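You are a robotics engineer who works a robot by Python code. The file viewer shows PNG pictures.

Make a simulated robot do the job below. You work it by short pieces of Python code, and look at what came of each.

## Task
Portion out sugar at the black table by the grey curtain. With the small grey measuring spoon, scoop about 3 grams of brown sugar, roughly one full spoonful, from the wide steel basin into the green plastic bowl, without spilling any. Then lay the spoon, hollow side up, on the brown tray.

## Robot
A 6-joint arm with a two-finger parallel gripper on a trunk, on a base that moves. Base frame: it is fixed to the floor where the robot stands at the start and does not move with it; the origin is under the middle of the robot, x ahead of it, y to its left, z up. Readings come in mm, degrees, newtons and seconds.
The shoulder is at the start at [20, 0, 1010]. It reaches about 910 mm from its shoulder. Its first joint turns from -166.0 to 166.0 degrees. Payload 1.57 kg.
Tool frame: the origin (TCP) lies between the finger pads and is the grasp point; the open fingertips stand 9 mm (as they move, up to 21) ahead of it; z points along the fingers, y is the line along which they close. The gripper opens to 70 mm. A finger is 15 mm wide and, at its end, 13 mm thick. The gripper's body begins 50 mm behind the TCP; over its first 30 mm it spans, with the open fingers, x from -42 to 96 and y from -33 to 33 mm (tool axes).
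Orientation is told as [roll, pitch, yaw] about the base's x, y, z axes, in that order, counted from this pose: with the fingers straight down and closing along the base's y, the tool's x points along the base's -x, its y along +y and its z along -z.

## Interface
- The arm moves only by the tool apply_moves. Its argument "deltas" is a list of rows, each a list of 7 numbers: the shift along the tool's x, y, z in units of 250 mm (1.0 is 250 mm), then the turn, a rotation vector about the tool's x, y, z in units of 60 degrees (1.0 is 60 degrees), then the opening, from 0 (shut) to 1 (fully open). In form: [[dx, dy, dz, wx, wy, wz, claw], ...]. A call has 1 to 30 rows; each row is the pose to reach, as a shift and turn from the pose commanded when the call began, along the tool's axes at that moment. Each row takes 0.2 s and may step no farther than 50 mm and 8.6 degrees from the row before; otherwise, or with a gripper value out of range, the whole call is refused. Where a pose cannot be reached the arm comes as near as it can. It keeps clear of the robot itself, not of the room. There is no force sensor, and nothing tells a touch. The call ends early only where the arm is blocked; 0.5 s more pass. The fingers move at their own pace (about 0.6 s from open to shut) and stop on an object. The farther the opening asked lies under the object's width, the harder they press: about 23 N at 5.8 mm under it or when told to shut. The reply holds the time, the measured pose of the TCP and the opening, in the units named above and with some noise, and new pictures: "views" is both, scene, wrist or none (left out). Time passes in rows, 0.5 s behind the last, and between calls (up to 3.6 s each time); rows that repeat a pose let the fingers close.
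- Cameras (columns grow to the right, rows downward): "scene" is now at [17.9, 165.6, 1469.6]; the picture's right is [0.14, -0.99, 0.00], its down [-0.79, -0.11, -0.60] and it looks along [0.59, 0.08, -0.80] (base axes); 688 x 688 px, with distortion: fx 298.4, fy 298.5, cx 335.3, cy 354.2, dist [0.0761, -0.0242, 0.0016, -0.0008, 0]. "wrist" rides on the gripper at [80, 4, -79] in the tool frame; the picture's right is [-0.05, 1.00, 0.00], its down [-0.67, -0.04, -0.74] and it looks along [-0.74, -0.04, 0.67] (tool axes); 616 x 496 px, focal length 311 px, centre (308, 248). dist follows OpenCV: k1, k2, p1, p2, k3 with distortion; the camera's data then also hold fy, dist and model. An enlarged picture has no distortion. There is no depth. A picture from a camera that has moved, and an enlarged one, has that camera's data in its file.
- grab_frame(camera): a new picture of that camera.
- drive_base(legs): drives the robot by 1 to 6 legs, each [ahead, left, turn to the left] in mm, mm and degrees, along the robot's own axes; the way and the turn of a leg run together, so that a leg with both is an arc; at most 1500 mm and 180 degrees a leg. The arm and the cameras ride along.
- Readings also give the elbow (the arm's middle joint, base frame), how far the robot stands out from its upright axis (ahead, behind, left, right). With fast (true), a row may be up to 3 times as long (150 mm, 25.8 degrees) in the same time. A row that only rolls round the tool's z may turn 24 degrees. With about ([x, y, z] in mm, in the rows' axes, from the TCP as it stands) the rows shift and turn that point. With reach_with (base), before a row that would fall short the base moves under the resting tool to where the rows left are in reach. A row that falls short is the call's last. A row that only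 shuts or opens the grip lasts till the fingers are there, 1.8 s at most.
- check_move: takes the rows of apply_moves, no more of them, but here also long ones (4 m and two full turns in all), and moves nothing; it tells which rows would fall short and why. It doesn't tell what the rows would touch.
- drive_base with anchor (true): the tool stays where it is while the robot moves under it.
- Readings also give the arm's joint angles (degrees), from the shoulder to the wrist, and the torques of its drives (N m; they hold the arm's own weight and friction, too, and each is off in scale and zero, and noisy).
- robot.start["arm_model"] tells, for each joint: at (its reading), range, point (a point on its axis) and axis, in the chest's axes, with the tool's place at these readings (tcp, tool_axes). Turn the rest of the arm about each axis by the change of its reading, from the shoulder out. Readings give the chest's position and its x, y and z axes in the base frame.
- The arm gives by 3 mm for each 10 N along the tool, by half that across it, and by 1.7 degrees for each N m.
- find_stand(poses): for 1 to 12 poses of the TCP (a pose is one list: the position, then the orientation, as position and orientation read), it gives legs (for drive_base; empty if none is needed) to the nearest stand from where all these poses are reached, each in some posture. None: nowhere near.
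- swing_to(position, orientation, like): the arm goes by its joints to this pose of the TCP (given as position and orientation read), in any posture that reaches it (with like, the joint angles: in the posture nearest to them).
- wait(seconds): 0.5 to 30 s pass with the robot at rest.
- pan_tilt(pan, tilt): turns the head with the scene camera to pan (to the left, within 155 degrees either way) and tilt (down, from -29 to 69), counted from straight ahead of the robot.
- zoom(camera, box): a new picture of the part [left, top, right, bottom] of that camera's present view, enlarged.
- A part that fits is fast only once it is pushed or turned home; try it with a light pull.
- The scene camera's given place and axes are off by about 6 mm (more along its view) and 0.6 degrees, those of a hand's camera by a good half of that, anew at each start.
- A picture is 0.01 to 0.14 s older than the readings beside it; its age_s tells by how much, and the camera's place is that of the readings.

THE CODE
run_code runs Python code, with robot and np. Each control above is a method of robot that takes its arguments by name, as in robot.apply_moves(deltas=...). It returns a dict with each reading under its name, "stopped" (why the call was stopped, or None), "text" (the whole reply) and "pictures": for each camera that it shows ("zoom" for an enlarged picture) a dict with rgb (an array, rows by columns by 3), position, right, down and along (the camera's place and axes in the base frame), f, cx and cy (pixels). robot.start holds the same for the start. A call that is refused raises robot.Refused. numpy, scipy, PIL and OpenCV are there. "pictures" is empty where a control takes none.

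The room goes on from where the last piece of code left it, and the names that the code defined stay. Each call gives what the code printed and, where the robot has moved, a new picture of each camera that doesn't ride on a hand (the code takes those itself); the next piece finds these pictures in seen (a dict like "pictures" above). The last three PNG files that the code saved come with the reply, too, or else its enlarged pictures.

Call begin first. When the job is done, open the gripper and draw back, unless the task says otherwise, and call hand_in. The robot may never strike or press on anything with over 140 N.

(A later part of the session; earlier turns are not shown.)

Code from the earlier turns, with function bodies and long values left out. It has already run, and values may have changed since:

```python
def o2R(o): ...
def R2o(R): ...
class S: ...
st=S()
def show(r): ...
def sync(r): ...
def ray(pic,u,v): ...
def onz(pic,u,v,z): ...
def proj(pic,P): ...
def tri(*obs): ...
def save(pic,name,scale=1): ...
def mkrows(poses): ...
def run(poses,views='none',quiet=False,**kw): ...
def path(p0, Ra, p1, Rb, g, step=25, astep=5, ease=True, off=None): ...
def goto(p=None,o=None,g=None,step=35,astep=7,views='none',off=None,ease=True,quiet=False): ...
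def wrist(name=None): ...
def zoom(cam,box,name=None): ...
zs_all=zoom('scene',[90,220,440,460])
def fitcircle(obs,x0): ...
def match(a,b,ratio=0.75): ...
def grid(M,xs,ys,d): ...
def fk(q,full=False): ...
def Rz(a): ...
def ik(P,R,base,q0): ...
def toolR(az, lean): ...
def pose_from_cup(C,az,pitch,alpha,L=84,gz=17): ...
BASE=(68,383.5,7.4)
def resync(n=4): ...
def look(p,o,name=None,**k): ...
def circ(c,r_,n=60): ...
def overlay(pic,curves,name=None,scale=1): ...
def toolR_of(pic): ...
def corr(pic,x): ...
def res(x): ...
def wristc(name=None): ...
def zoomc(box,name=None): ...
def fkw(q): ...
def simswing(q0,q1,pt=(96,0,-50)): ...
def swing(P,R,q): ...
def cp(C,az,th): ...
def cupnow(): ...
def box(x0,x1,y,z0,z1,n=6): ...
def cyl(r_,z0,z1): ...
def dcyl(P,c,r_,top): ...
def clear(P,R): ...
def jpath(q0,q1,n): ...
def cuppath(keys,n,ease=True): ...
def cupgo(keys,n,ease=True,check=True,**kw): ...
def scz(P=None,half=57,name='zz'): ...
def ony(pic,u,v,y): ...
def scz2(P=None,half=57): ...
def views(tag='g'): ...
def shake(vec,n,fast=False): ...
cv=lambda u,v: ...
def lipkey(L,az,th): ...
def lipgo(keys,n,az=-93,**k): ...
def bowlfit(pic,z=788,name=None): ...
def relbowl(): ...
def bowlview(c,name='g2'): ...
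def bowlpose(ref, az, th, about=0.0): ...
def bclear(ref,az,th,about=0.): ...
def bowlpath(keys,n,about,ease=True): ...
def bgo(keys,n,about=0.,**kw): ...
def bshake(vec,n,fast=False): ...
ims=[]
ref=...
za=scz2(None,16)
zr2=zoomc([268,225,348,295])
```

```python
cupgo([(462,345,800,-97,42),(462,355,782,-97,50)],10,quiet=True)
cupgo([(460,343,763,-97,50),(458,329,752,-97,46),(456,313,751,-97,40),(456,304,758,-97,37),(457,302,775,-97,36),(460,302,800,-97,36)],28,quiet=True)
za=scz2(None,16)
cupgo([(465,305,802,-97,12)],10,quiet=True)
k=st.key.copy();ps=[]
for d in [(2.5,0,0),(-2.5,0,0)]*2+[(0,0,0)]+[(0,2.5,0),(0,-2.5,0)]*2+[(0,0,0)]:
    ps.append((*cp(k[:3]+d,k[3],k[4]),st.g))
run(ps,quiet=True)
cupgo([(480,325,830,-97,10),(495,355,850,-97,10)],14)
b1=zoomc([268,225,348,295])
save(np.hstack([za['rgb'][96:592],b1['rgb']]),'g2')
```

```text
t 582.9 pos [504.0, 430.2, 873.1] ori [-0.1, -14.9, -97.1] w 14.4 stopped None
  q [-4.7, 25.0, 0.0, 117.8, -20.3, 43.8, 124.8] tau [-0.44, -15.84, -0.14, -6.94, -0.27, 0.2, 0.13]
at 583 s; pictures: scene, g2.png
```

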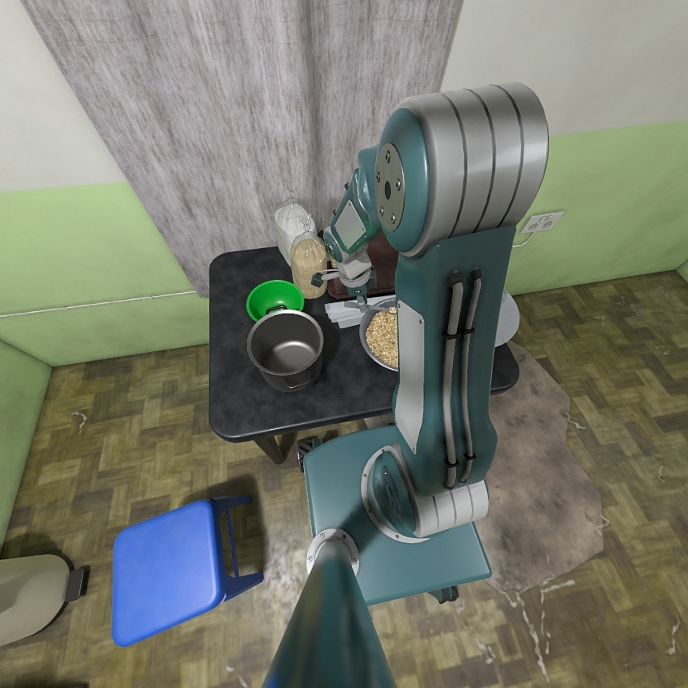

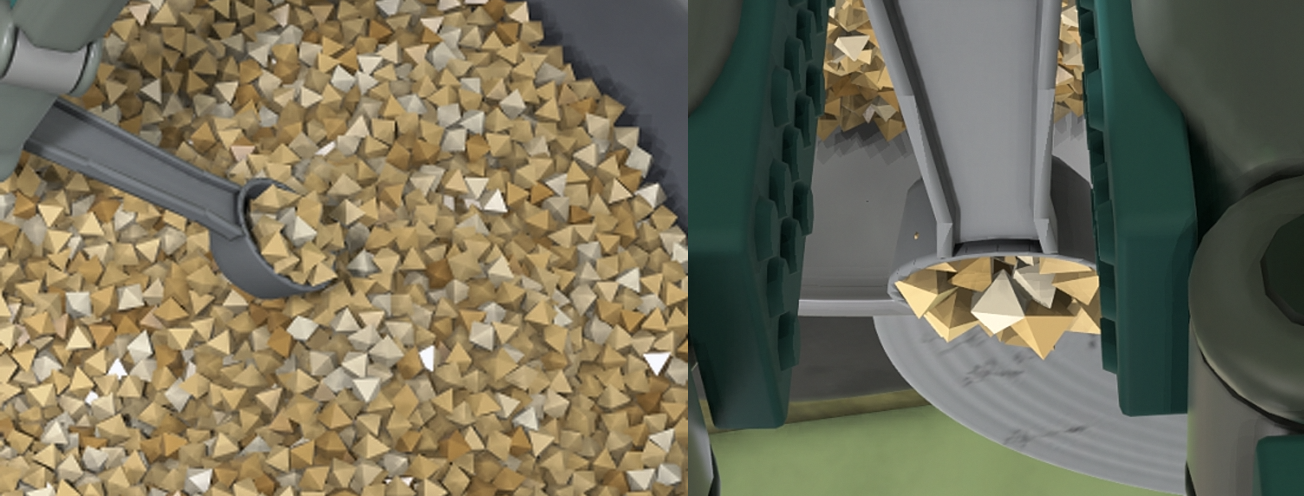

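```python
cupgo([(550,450,858,-96,10),(572,555,858,-96,10),(582,660,832,-100,10)],30,quiet=True)
cupgo([(582,672,808,-100,18),(583,682,785,-100,35),(583,688,765,-100,52)],18,quiet=True)
ims=[zoomc([248,200,368,340])['rgb']]
for th in (60,67):
    cupgo([(583,686,762,-100,th)],5,quiet=True);robot.wait(seconds=1);ims.append(zoomc([248,200,368,340])['rgb'])
save(np.hstack(ims),'g2')
```

```text
at 598 s; pictures: scene, g2.png
```

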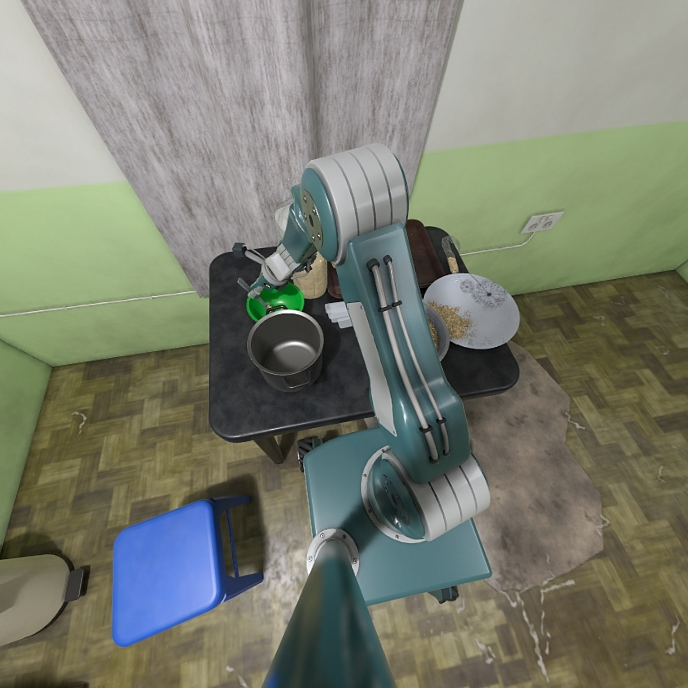

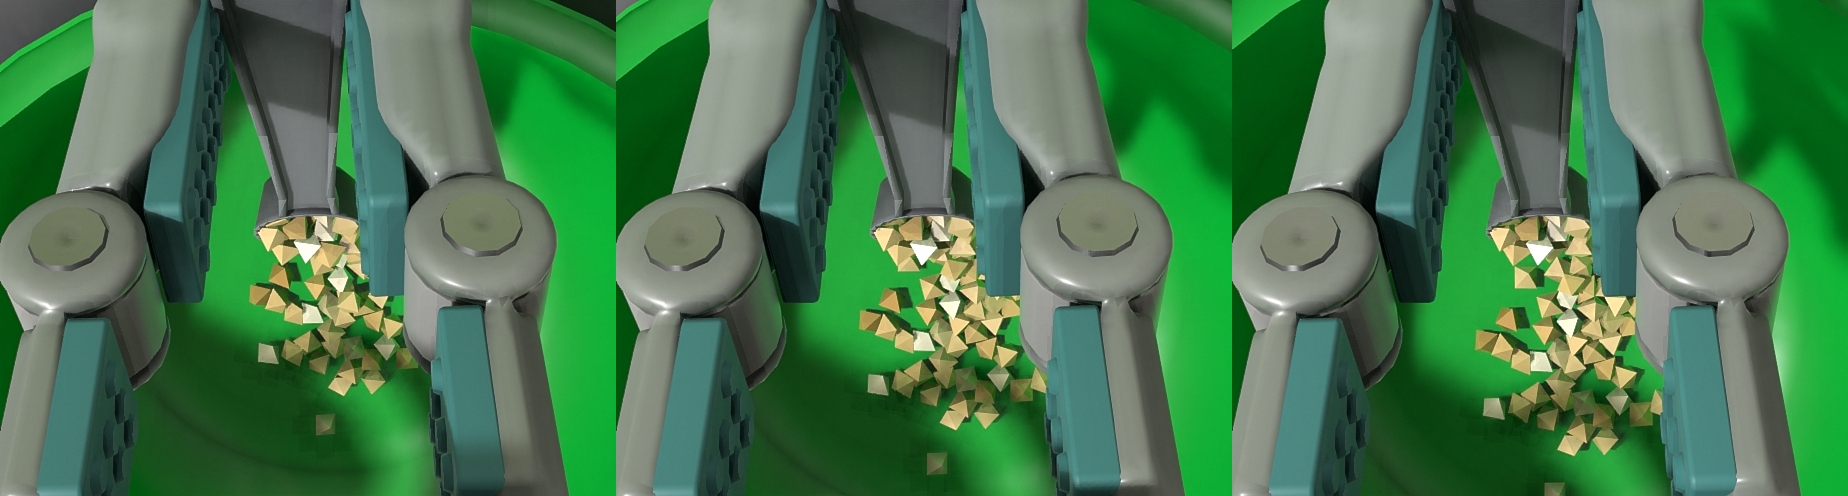

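```python
ims=[]
for th in (72,77,82):
    cupgo([(583,686,764,-100,th)],4,quiet=True);robot.wait(seconds=1);ims.append(zoomc([248,215,368,355])['rgb'])
save(np.hstack(ims),'g2')
```

```text
at 605 s; pictures: scene, g2.png
```

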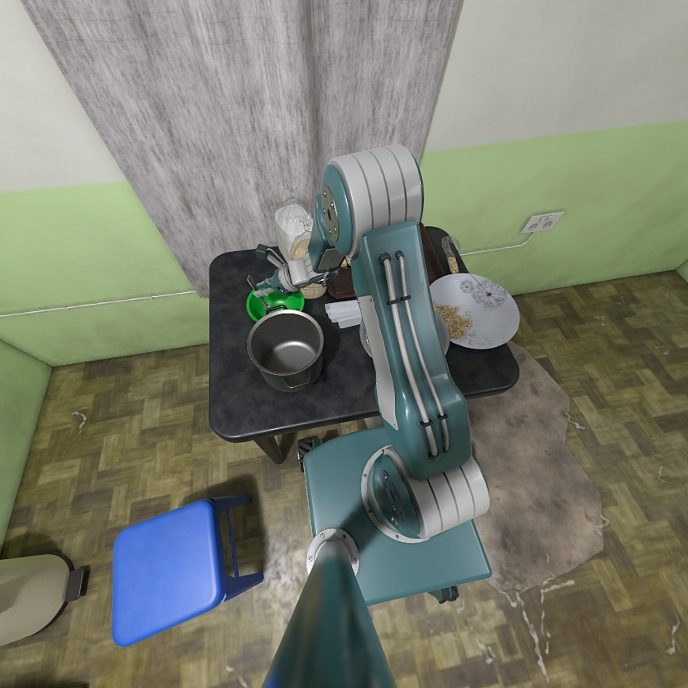

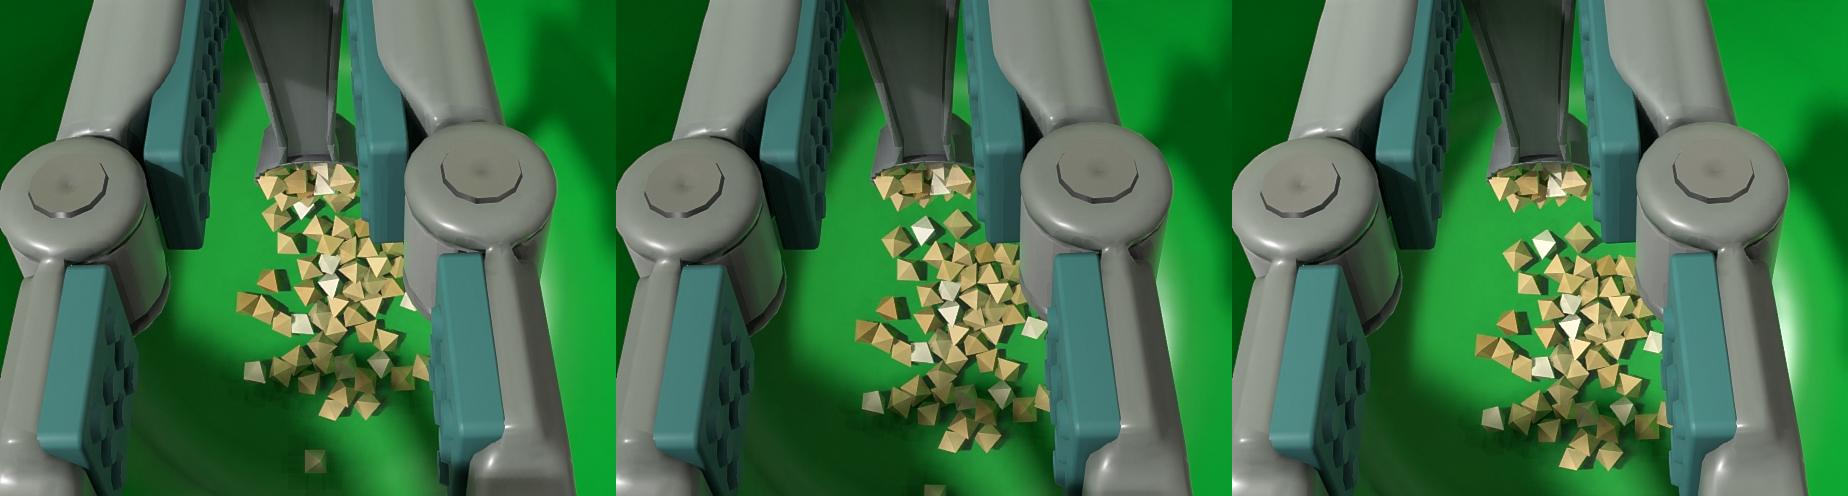

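```python
cupgo([(583,680,775,-100,60),(583,668,800,-100,38),(582,658,835,-100,20)],16,quiet=True)
cupgo([(572,555,860,-96,15),(545,450,860,-97,18),(497,378,835,-97,28),(488,358,785,-97,46)],28,quiet=True)
cupgo([(486,344,762,-97,48),(484,329,751,-97,44),(482,312,750,-97,38),(481,302,757,-97,34),(480,299,772,-97,32),(478,299,800,-97,32)],30,quiet=True)
za=scz2(None,16)
cupgo([(474,302,802,-97,10)],10,quiet=True)
k=st.key.copy();ps=[]
for d in [(2.5,0,0),(-2.5,0,0)]*2+[(0,0,0)]+[(0,2.5,0),(0,-2.5,0)]*2+[(0,0,0)]:
    ps.append((*cp(k[:3]+d,k[3],k[4]),st.g))
run(ps,quiet=True)
cupgo([(482,325,830,-97,10),(495,355,850,-97,10)],14)
b1=zoomc([268,225,348,295])
save(np.hstack([za['rgb'][96:592],b1['rgb']]),'g2')
```

```text
t 628.8 pos [503.7, 430.6, 875.1] ori [0.1, -15.0, -97.0] w 14.4 stopped None
  q [-4.9, 24.8, 0.0, 117.9, -20.4, 44.1, 124.8] tau [-0.34, -16.49, 0.09, -6.91, -0.12, 0.19, 0.04]
at 629 s; pictures: scene, g2.png
```

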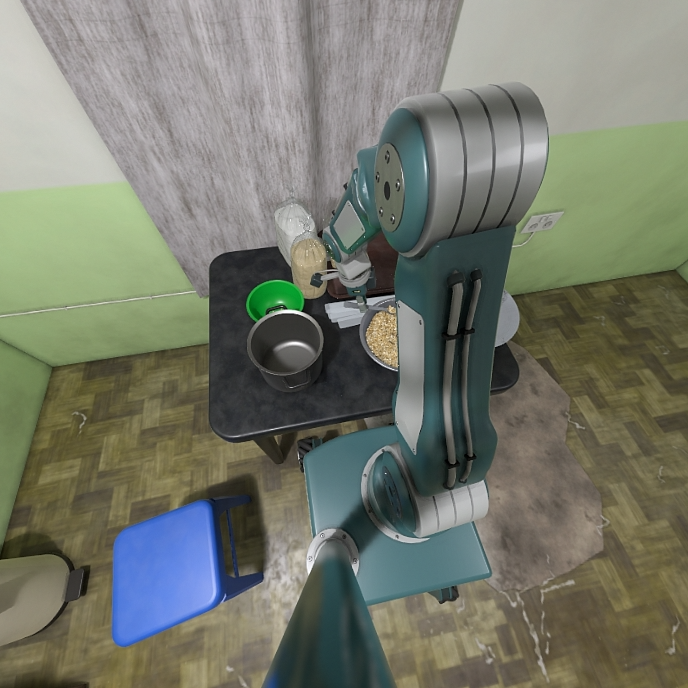

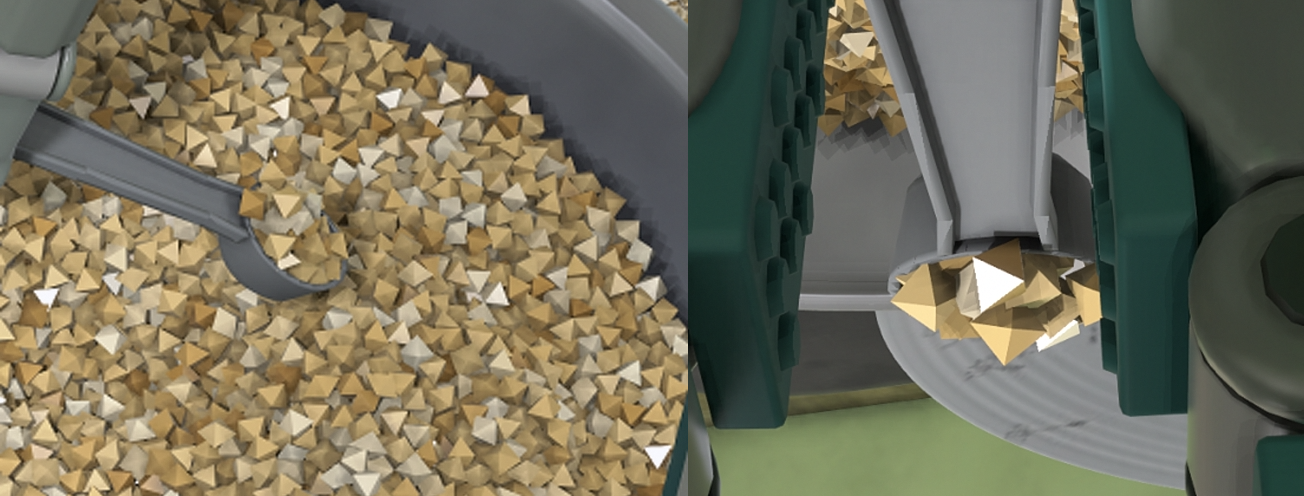

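```python
cupgo([(550,450,858,-96,10),(572,555,858,-96,10),(582,660,832,-100,10)],30,quiet=True)
b1=zoomc([268,225,348,295])
cupgo([(582,676,808,-100,18),(583,688,787,-100,35),(583,696,770,-100,46)],18,quiet=True)
ims=[b1['rgb'],zoomc([248,215,368,335])['rgb']]
for th in (54,):
    cupgo([(583,696,766,-100,th)],5,quiet=True);robot.wait(seconds=1);ims.append(zoomc([248,215,368,335])['rgb'])
save(np.hstack(ims),'g2')
```

```text
at 642 s; pictures: scene, g2.png
```

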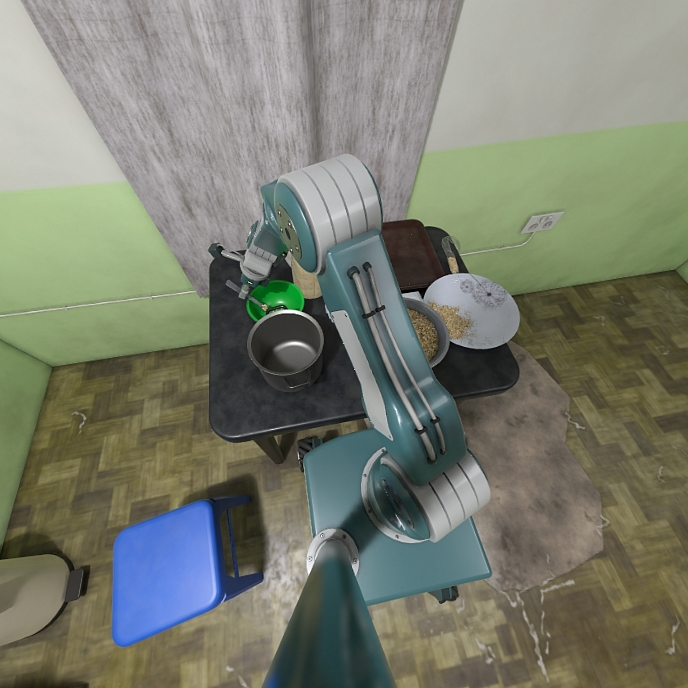

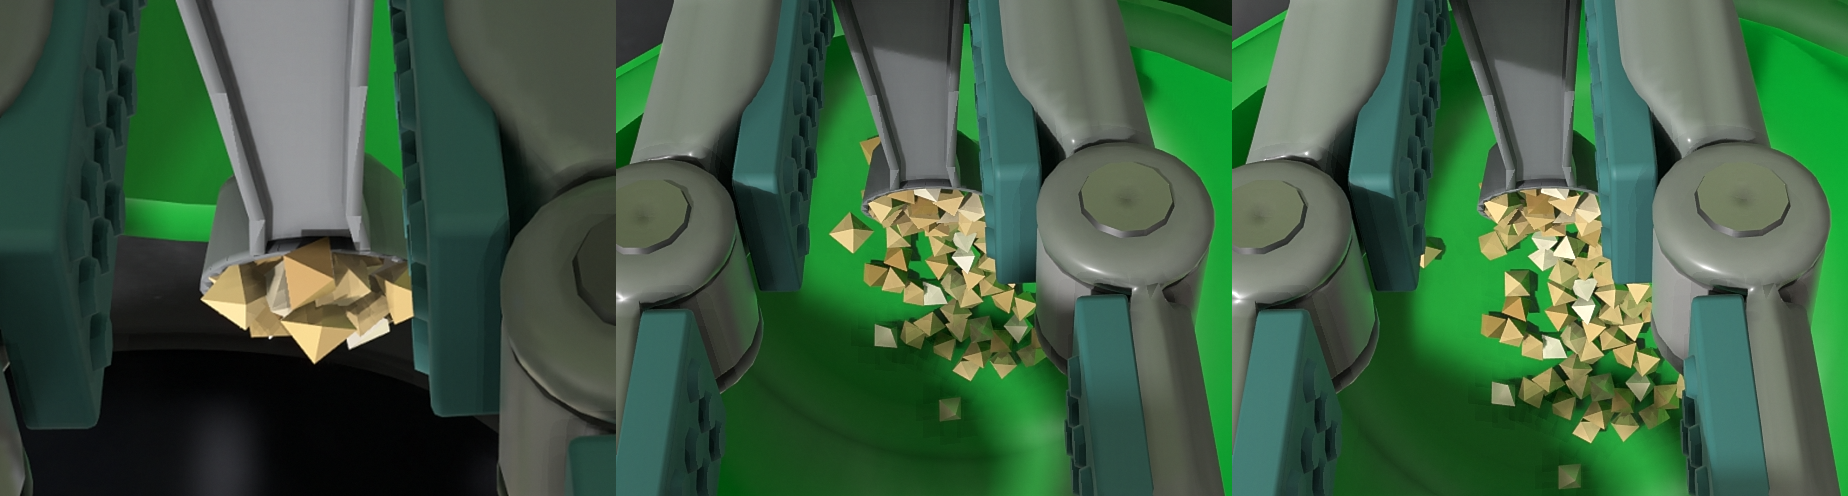

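```python
cupgo([(583,690,785,-100,38),(583,670,810,-100,30),(583,658,835,-100,26)],14,quiet=True)
cupgo([(579,620,858,-98,26),(573,580,860,-97,26)],12,quiet=True)
p2=wristc();uv=proj(p2,[580,660,724])[0];print(uv,bowlfit(p2))
zb=zoomc([uv[0]-72,0,uv[0]+72,116]);save(zb,'g2',2);save(p2,'g1')
```

```text
[299.41602157  50.99829627] (array([580.2, 661.5,  80.3]), 0.28, 41)
at 648 s; pictures: scene, g2.png, g1.png
```

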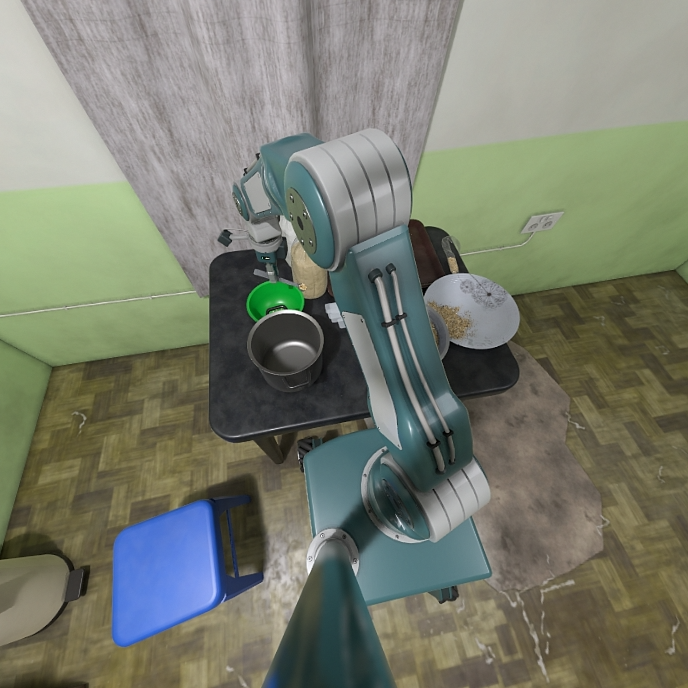

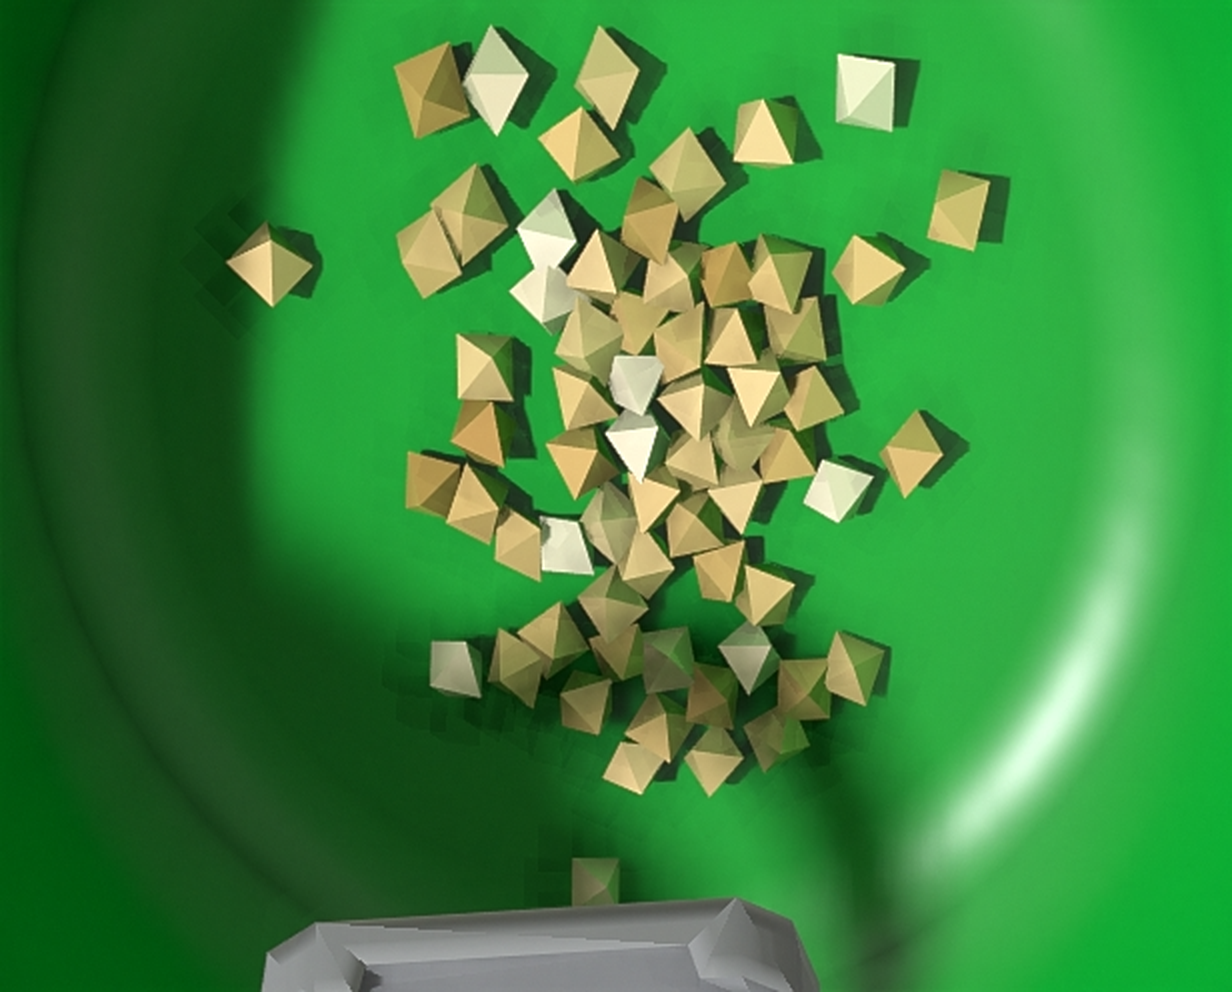

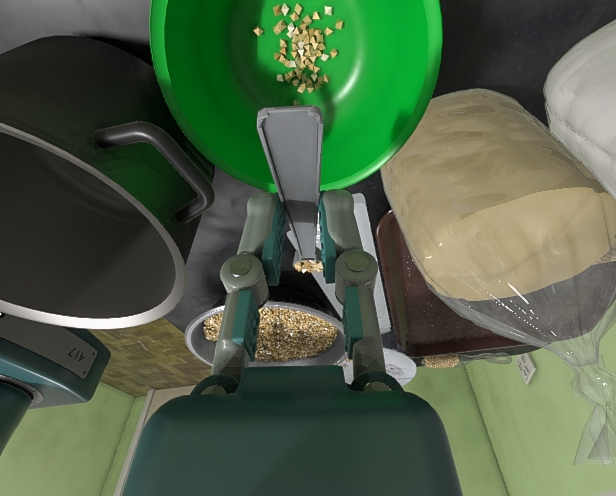

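```python
G=np.array([(430,88),(495,80),(605,78),(865,92),(578,145),(765,132),(688,175),(960,208),(468,212),(428,252),(270,264),(547,232),(650,220),(598,265),(545,295),(670,280),(728,272),(780,272),(868,270),(640,320),(588,338),(682,342),(733,338),(797,330),(485,367),(635,382),(582,398),(695,403),(757,392),(815,398),(478,433),(635,445),(577,463),(693,460),(742,440),(788,455),(912,453),(838,488),(432,483),(473,503),(520,545),(565,545),(608,520),(653,500),(735,497),(695,525),(645,563),(720,570),(766,594),(612,603),(550,637),(517,667),(455,668),(618,652),(668,660),(748,657),(585,703),(712,695),(803,690),(855,668),(657,730),(632,767),(713,762),(778,738),(595,882)],float)
X=np.array([onz(zb,u/2,v/2,725.5) for u,v in G])
D=np.linalg.norm(X[:,None]-X[None],axis=2);np.fill_diagonal(D,99)
print(len(G),np.sort(D.min(1)).round(1))
print(np.histogram(D[np.triu_indices(len(G),1)],np.arange(3,6.6,0.25)))
from scipy.spatial import Voronoi,ConvexHull
vo=Voronoi(X[:,:2])
ar=[ConvexHull(vo.vertices[vo.regions[vo.point_region[i-1]]]).volume for i in (20,22,23,26,28,29,32,34,35,44,46,16)]
print(np.round(ar,1),np.mean(ar),'hex D',np.sqrt(np.mean(ar)/0.866))
zq=zoomc([uv[0]-50,5,uv[0]+50,85]);save(zq,'g2',2)
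```

```text
65 [ 3.7  3.7  3.7  3.7  3.7  3.7  3.8  3.9  3.9  3.9  3.9  3.9  3.9  4.
  4.   4.   4.   4.   4.1  4.1  4.2  4.2  4.2  4.2  4.2  4.2  4.2  4.2
  4.3  4.3  4.3  4.3  4.3  4.3  4.3  4.3  4.4  4.4  4.4  4.5  4.5  4.5
  4.6  4.6  4.6  4.7  4.8  4.8  4.8  4.8  4.8  4.9  5.   5.1  5.1  5.2
  5.5  5.7  6.6  6.7  7.   8.1  8.2 10.9 12.8]
(array([ 0,  0,  3,  5, 10, 17, 11, 14, 12,  6,  6,  7,  7,  4]), array([3.  , 3.25, 3.5 , 3.75, 4.  , 4.25, 4.5 , 4.75, 5.  , 5.25, 5.5 ,
       5.75, 6.  , 6.25, 6.5 ]))
[16.5 17.5 20.4 19.7 20.7 19.3 21.9 18.2 16.1 17.6 18.  19.4] 18.779025042137228 hex D 4.656692648521186
at 648 s; pictures: g2.png
```

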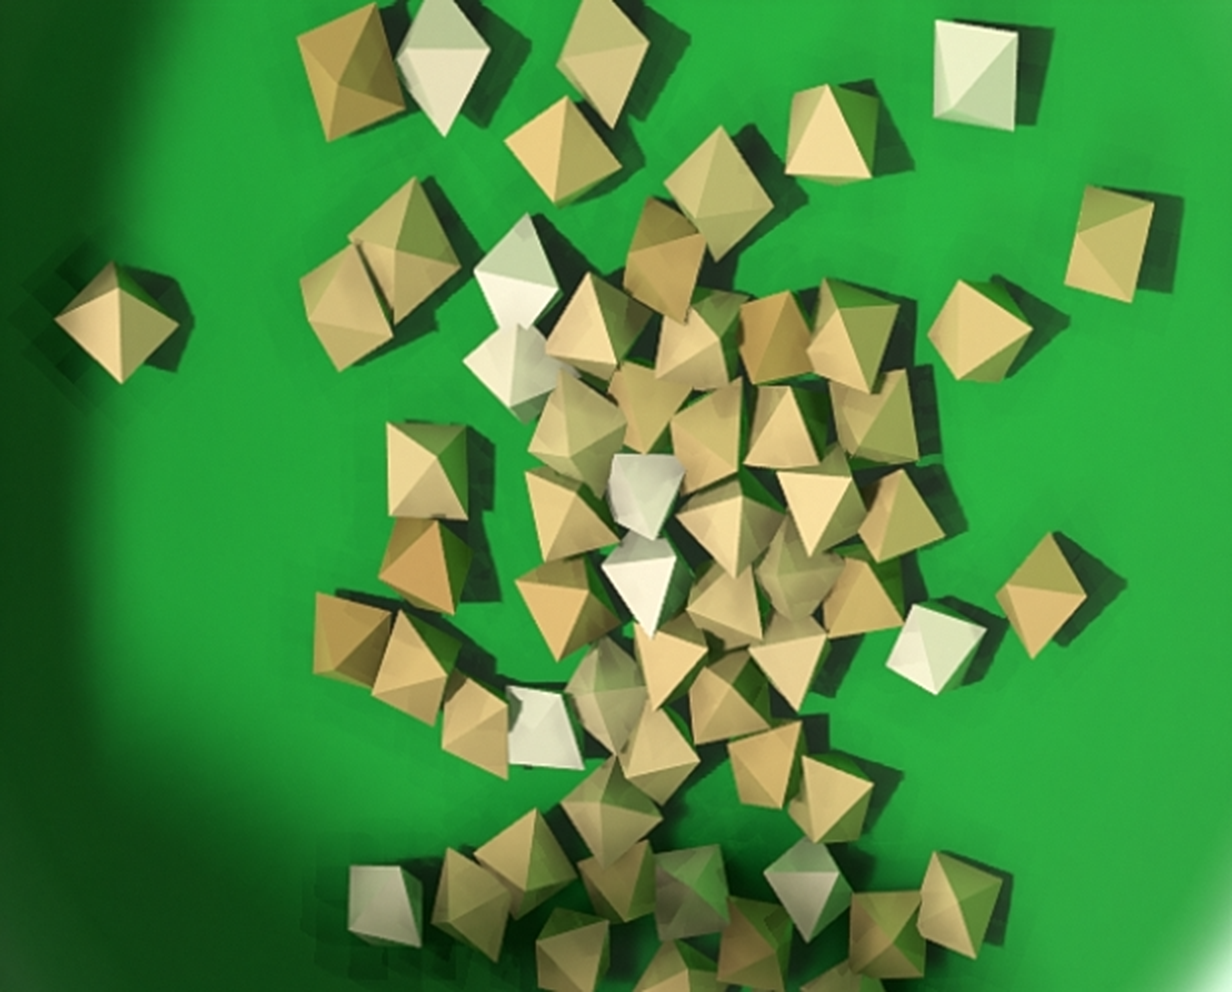

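```python
cupgo([(568,545,862,-97,24),(545,450,860,-97,24),(495,370,835,-97,26),(478,340,800,-97,35)],26,quiet=True)
cupgo([(476,338,787,-97,60),(476,338,785,-97,90),(476,338,790,-97,112)],24,quiet=True);robot.wait(seconds=1)
cupgo([(476,335,815,-108,124),(476,330,842,-124,132),(476,328,850,-128,138)],20)
robot.wait(seconds=1)
zr=zoomc([268,225,348,295]);za=scz2(None,70)
save(np.hstack([za['rgb'][96:592],zr['rgb']]),'g2')
```

```text
t 664.6 pos [435.9, 275.7, 893.6] ori [180.0, 67.1, 52.0] w 14.4 stopped None
  q [53.4, 56.1, 0.0, 125.9, 81.0, 112.6, -2.3] tau [-0.48, -18.02, 0.03, -1.21, -0.02, 1.31, 0.05]
at 666 s; pictures: scene, g2.png
```

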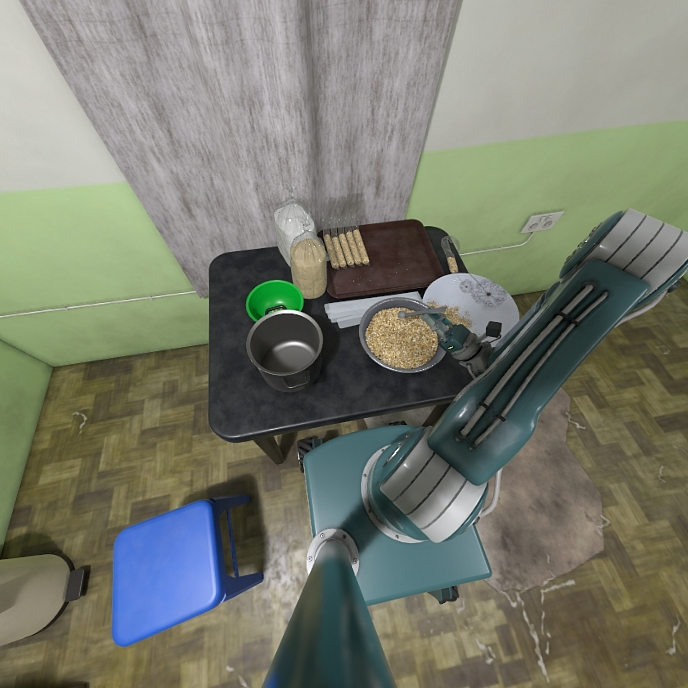

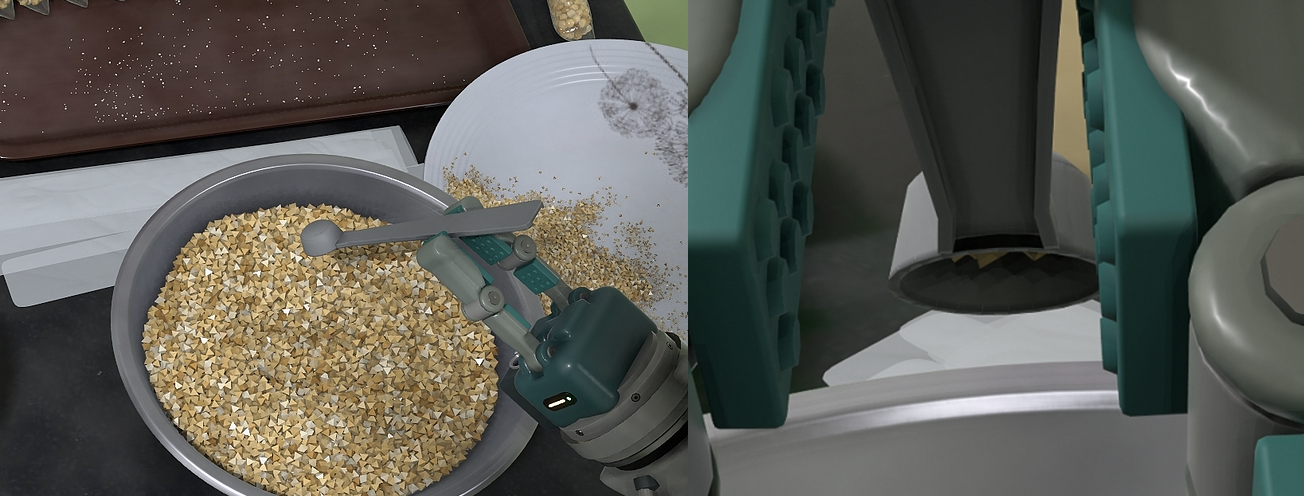

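```python
k=st.key.copy()
def updown(hh,n,fast=False,hold=1):
    ps=[]
    for i in range(n):
        ps+=[(*cp(k[:3]+[0,0,hh],k[3],k[4]),st.g)]*hold+[(*cp(k[:3],k[3],k[4]),st.g)]*hold
    ps+=[(*cp(k[:3],k[3],k[4]),st.g)]*2
    return run(ps,**({'fast':True} if fast else {}))
t0=st.last['t']
updown(45,4);zr=zoomc([268,225,348,295])
save(zr,'g2')
```

```text
t 667.9 pos [437.5, 275.3, 892.6] ori [180.0, 67.1, 52.2] w 14.4 stopped None
  q [53.3, 56.2, 0.0, 125.7, 81.1, 112.6, -2.1] tau [-0.35, -18.27, 0.09, -1.22, 0.02, 1.18, 0.16]
at 668 s; pictures: scene, g2.png
```

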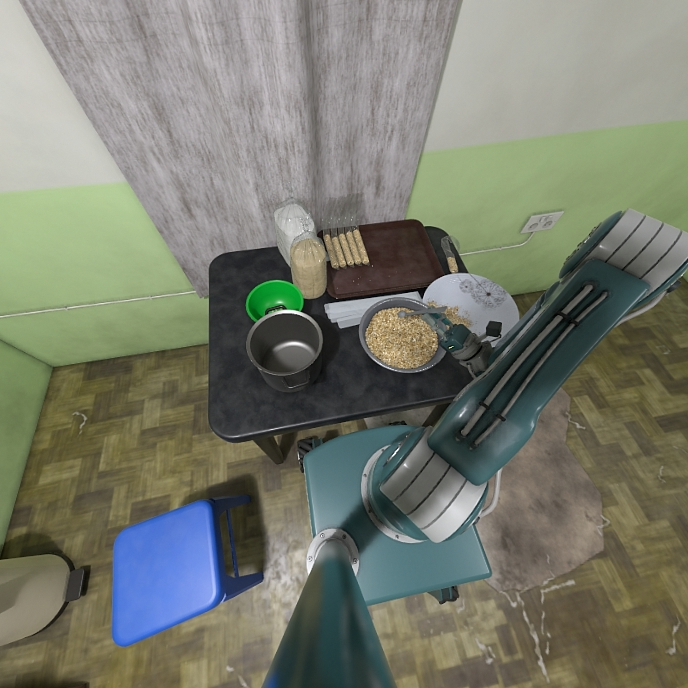

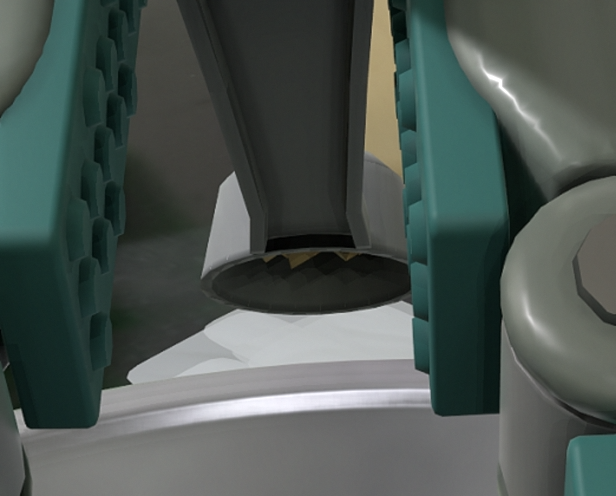

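```python
cupgo([(474,326,858,-128,138)],2,quiet=True);k=st.key.copy()
updown(100,3,True,2);zr=zoomc([268,225,348,295]);p1=wristc()
save(np.hstack([zr['rgb'],p1['rgb']]),'g2')
```

```text
t 673.0 pos [436.3, 271.0, 902.7] ori [-180.0, 67.1, 52.1] w 14.4 stopped None
  q [53.8, 54.7, 0.0, 126.2, 81.1, 112.7, -0.9] tau [-0.02, -18.1, 0.21, -1.83, -0.12, 1.27, 0.15]
at 673 s; pictures: scene, g2.png
```

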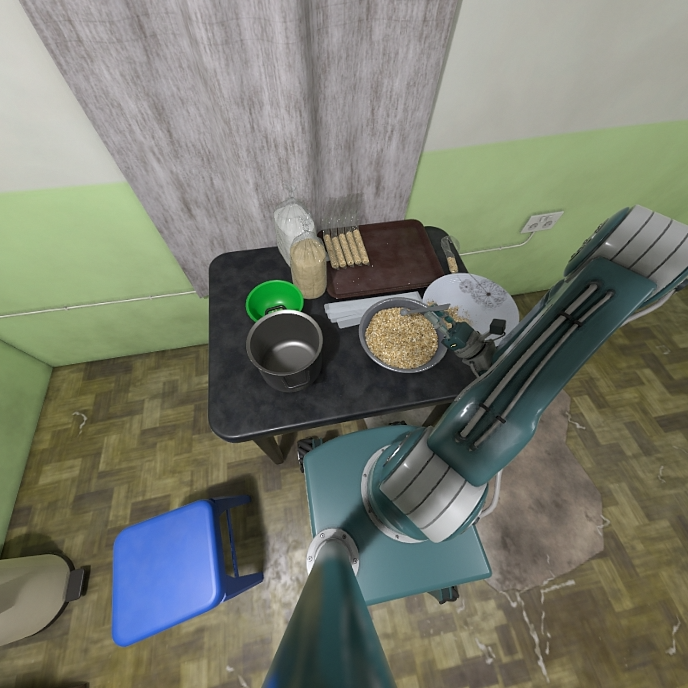

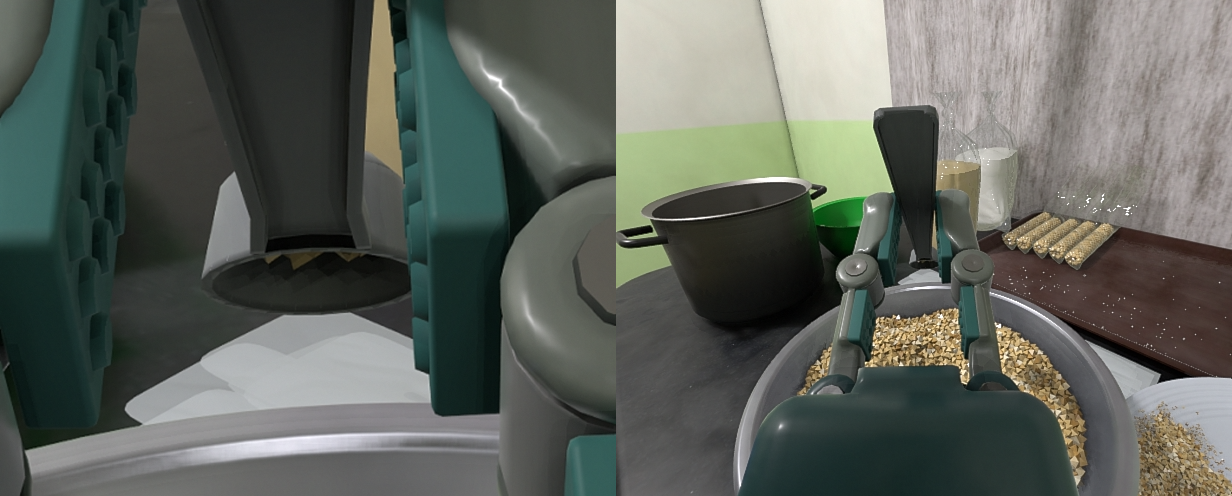

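```python
for back in (250,380):
    Bs=(BASE[0]-back*np.cos(np.radians(7.4)),BASE[1]-back*np.sin(np.radians(7.4)),7.4)
    q=np.array(st.last['joint angles']);print(back)
    for C,az,th in [((474,326,870),-128,132),((474,322,880),-145,145),((474,320,900),-155,158),((474,318,925),-158,170),((474,318,945),-158,178)]:
        P,R=cp(C,az,th);q,e,pts=ik(P,R,Bs,q);print(th,q.round(),round(e,1),'wr',pts[5].round(),clear(P,R))
```

```text
250
132 [ 32.  59.   0.  93. 110.  99.  28.] 0.0 wr [324. 133. 866.] {}
145 [ 28.  61.   0. 103. 130. 110.  14.] 0.0 wr [280. 185. 821.] {}
158 [ 25.  61.   0. 105. 142. 115.  10.] 29.5 wr [274. 218. 814.] {'basin': (17, 'wrist')}
170 [ 23.  60.   0. 104. 147. 115.  10.] 67.4 wr [289. 225. 823.] {'basin': (-2, 'wrist')}
178 [ 22.  60.   0. 102. 150. 115.  12.] 90.2 wr [304. 229. 830.] {'basin': (-17, 'wrist')}
380
132 [ 26.  73.   0.  60. 116.  88.  44.] 0.0 wr [324. 133. 866.] {}
145 [ 22.  71.   0.  75. 138.  95.  26.] 0.0 wr [280. 185. 821.] {}
158 [ 18.  74.   0.  75. 153. 106.  18.] 0.0 wr [277. 227. 789.] {'basin': (17, 'wrist')}
170 [ 16.  78.   0.  68. 161. 114.  18.] 0.0 wr [298. 246. 771.] {'basin': (-2, 'wrist')}
178 [ 15.  82.   0.  59. 164. 115.  20.] 9.8 wr [324. 250. 769.] {'basin': (-17, 'wrist')}
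at 673 s; pictures: none, as the robot has not moved
```

```python
cupgo([(476,330,842,-120,128),(476,335,822,-104,112),(476,335,812,-97,85),(476,335,820,-97,50),(476,330,835,-97,28)],30,quiet=True)
za=scz2(None,16)
cupgo([(600,270,860,-90,30),(735,200,850,-83,30)],20)
T1=wristc()
cupgo([(745,215,815,-83,22)],8,quiet=True)
T2=wristc()
save(np.hstack([T1['rgb'],T2['rgb']]),'g1');save(za,'g2')
M=match(T1,T2);M=M[(M[:,3]<1.5)&(M[:,0]>640)];print(M.round(0)[:30])
```

```text
t 684.3 pos [726.5, 263.0, 897.7] ori [-0.1, 5.1, -83.0] w 14.4 stopped None
  q [19.8, 53.3, 0.0, 59.6, 5.2, 68.9, 68.6] tau [-0.17, -26.3, -0.04, -9.16, 0.11, -0.05, 0.07]
[[ 6.450e+02 -1.573e+03 -1.300e+01  0.000e+00]
 [ 7.880e+02 -1.393e+03  1.000e+01  0.000e+00]
 [ 7.880e+02 -1.393e+03  1.000e+01  0.000e+00]
 [ 8.990e+02  7.100e+01  7.060e+02  1.000e+00]
 [ 1.132e+03 -3.790e+02  5.170e+02  0.000e+00]
 [ 1.138e+03 -4.180e+02  5.460e+02  1.000e+00]
 [ 1.131e+03 -3.720e+02  5.410e+02  1.000e+00]
 [ 1.139e+03 -4.260e+02  5.910e+02  0.000e+00]
 [ 1.134e+03 -3.740e+02  5.890e+02  1.000e+00]
 [ 1.146e+03 -3.800e+02  5.760e+02  1.000e+00]
 [ 9.300e+02  1.160e+02  6.480e+02  1.000e+00]]
at 687 s; pictures: scene, g1.png, g2.png
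```

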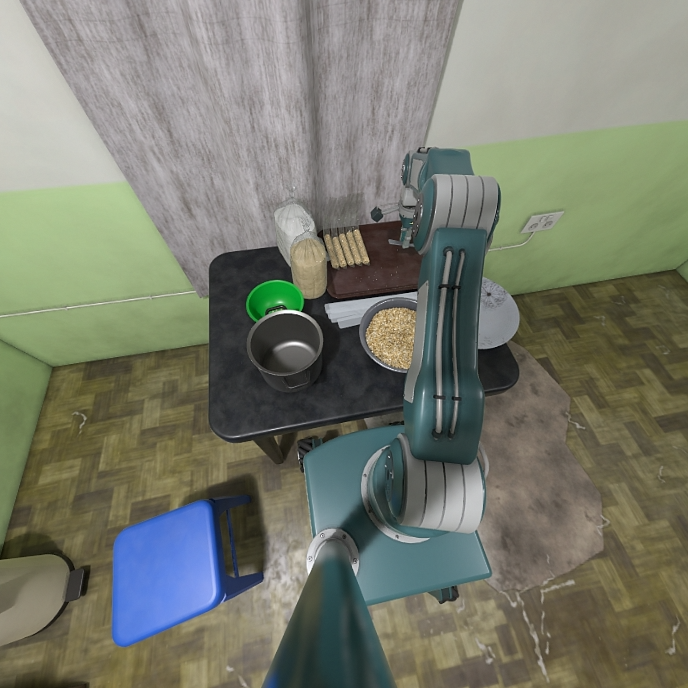

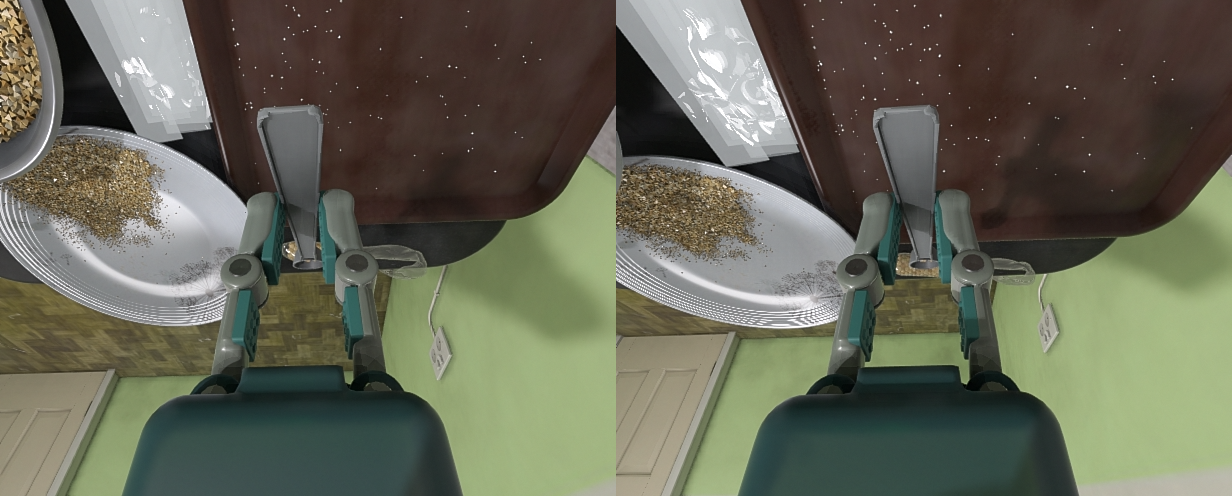

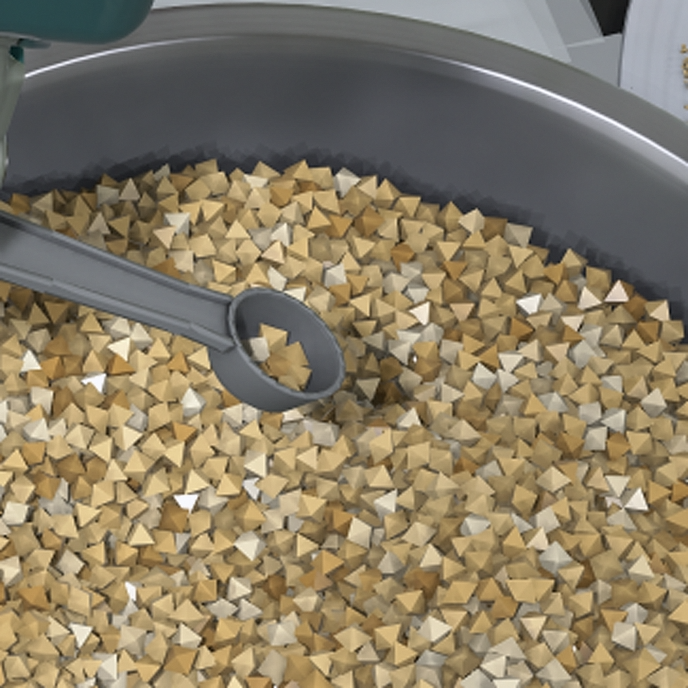

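```python
print('front inner',[onz(T1,u,v,723).round() for u,v in ((222,5),(250,160))],'right inner',[onz(T1,u,v,723).round() for u,v in ((370,198),(520,192))],'back',onz(T1,600,70,723).round())
print('specks',tri((T1,495,172),(T2,1137-616,190)),tri((T1,449,68),(T2,1067-616,88)))
print('stick',onz(zs_all,415,270,735).round(),onz(zs_all,420,210,735).round())
cupgo([(752,215,770,-83,4),(752,215,755,-83,0)],14)
p1=wristc();save(overlay(p1,[np.array([[752,215,723],[737,338,723]])]),'g1');save(scz2([740,320,740],50),'g2')
print(st.p+st.R@[96,0,-50],st.p+st.R@[7.5,0,20])
```

```text
front inner [array([669., 311., 723.]), array([681., 202., 723.])] right inner [array([796., 170., 723.]), array([938., 189., 723.])] back [940. 294. 723.]
specks (array([895.2, 225.1, 747.1]), [9.3, 9.3]) (array([832.4, 286.1, 719.3]), [1.0, 1.0])
stick [766. 382. 735.] [927. 406. 735.]
t 690.2 pos [743.6, 294.5, 766.3] ori [-0.3, -24.9, -82.9] w 14.4 stopped None
  q [8.6, 64.2, 0.0, 64.0, -31.6, 52.8, 101.5] tau [-0.15, -26.32, 0.04, -8.87, -0.48, 0.16, 0.08]
[729.59611677 401.56774089 771.09484619] [742.97633691 292.59459274 745.05501726]
at 690 s; pictures: scene, g1.png, g2.png
```

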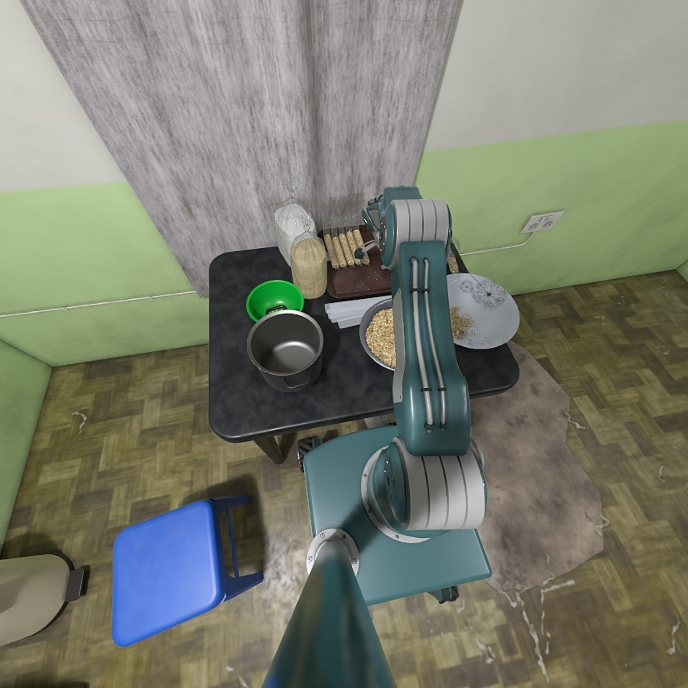

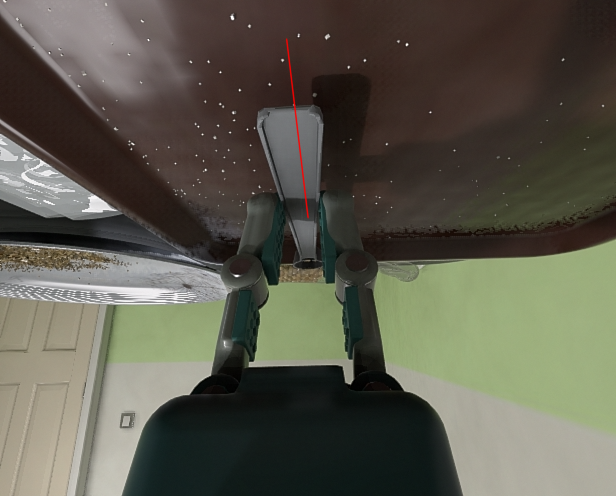

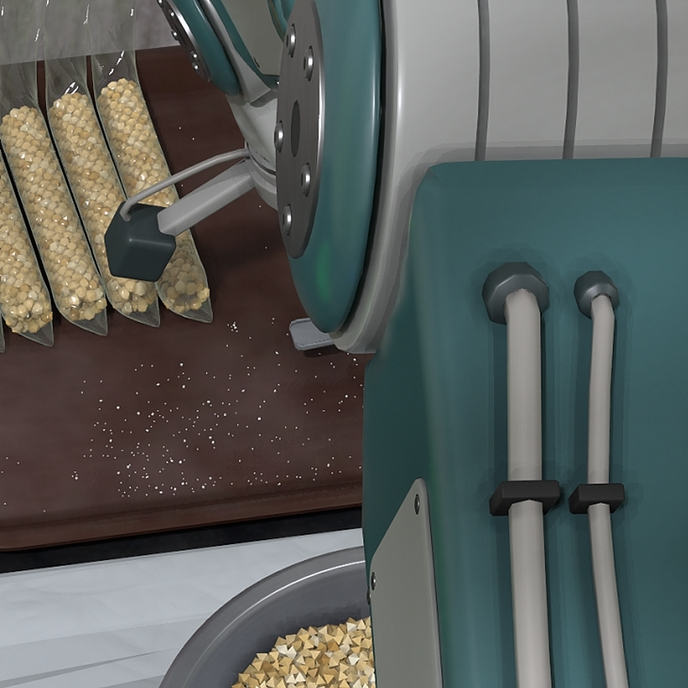

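```python
cupgo([(742,215,741,-83,0)],6,quiet=True)
t0=None
for z in np.arange(738,727.5,-1.):
    r=run([(*cp((742,215,z),-83,0),st.g)],quiet=True);st.key=np.array([742,215,z,-83,0.])
    r2=robot.wait(seconds=0.5);t=np.mean([r['joint torques'],r2['joint torques']],0).round(2)
    print(z,round((st.p+st.R@[7.5,0,20])[2],1),round(r['position'][2]-st.p[2],1),t)
    if t0 is None: t0=t
    if t[1]-t0[1]>1.4 or abs(t[5]-t0[5])>0.25 or abs(t[4]-t0[4])>0.25: break
p1=wristc('g1');zr=zoomc([258,190,358,290],'g2')
```

```text
738.0 728.1 -1.3 [-3.400e-01 -2.624e+01 -2.000e-02 -8.240e+00 -4.700e-01  1.000e-01
  1.100e-01]
737.0 727.1 -2.3 [-2.000e-01 -2.614e+01  2.000e-02 -8.200e+00 -4.400e-01  7.000e-02
  9.000e-02]
736.0 726.1 -1.4 [ 2.000e-02 -2.562e+01  6.000e-02 -7.650e+00 -3.600e-01  1.400e-01
  8.000e-02]
735.0 725.1 -0.5 [ -0.82 -23.84   0.08  -6.76  -0.1    0.08   0.04]
at 698 s; pictures: scene, g1.png, g2.png
```

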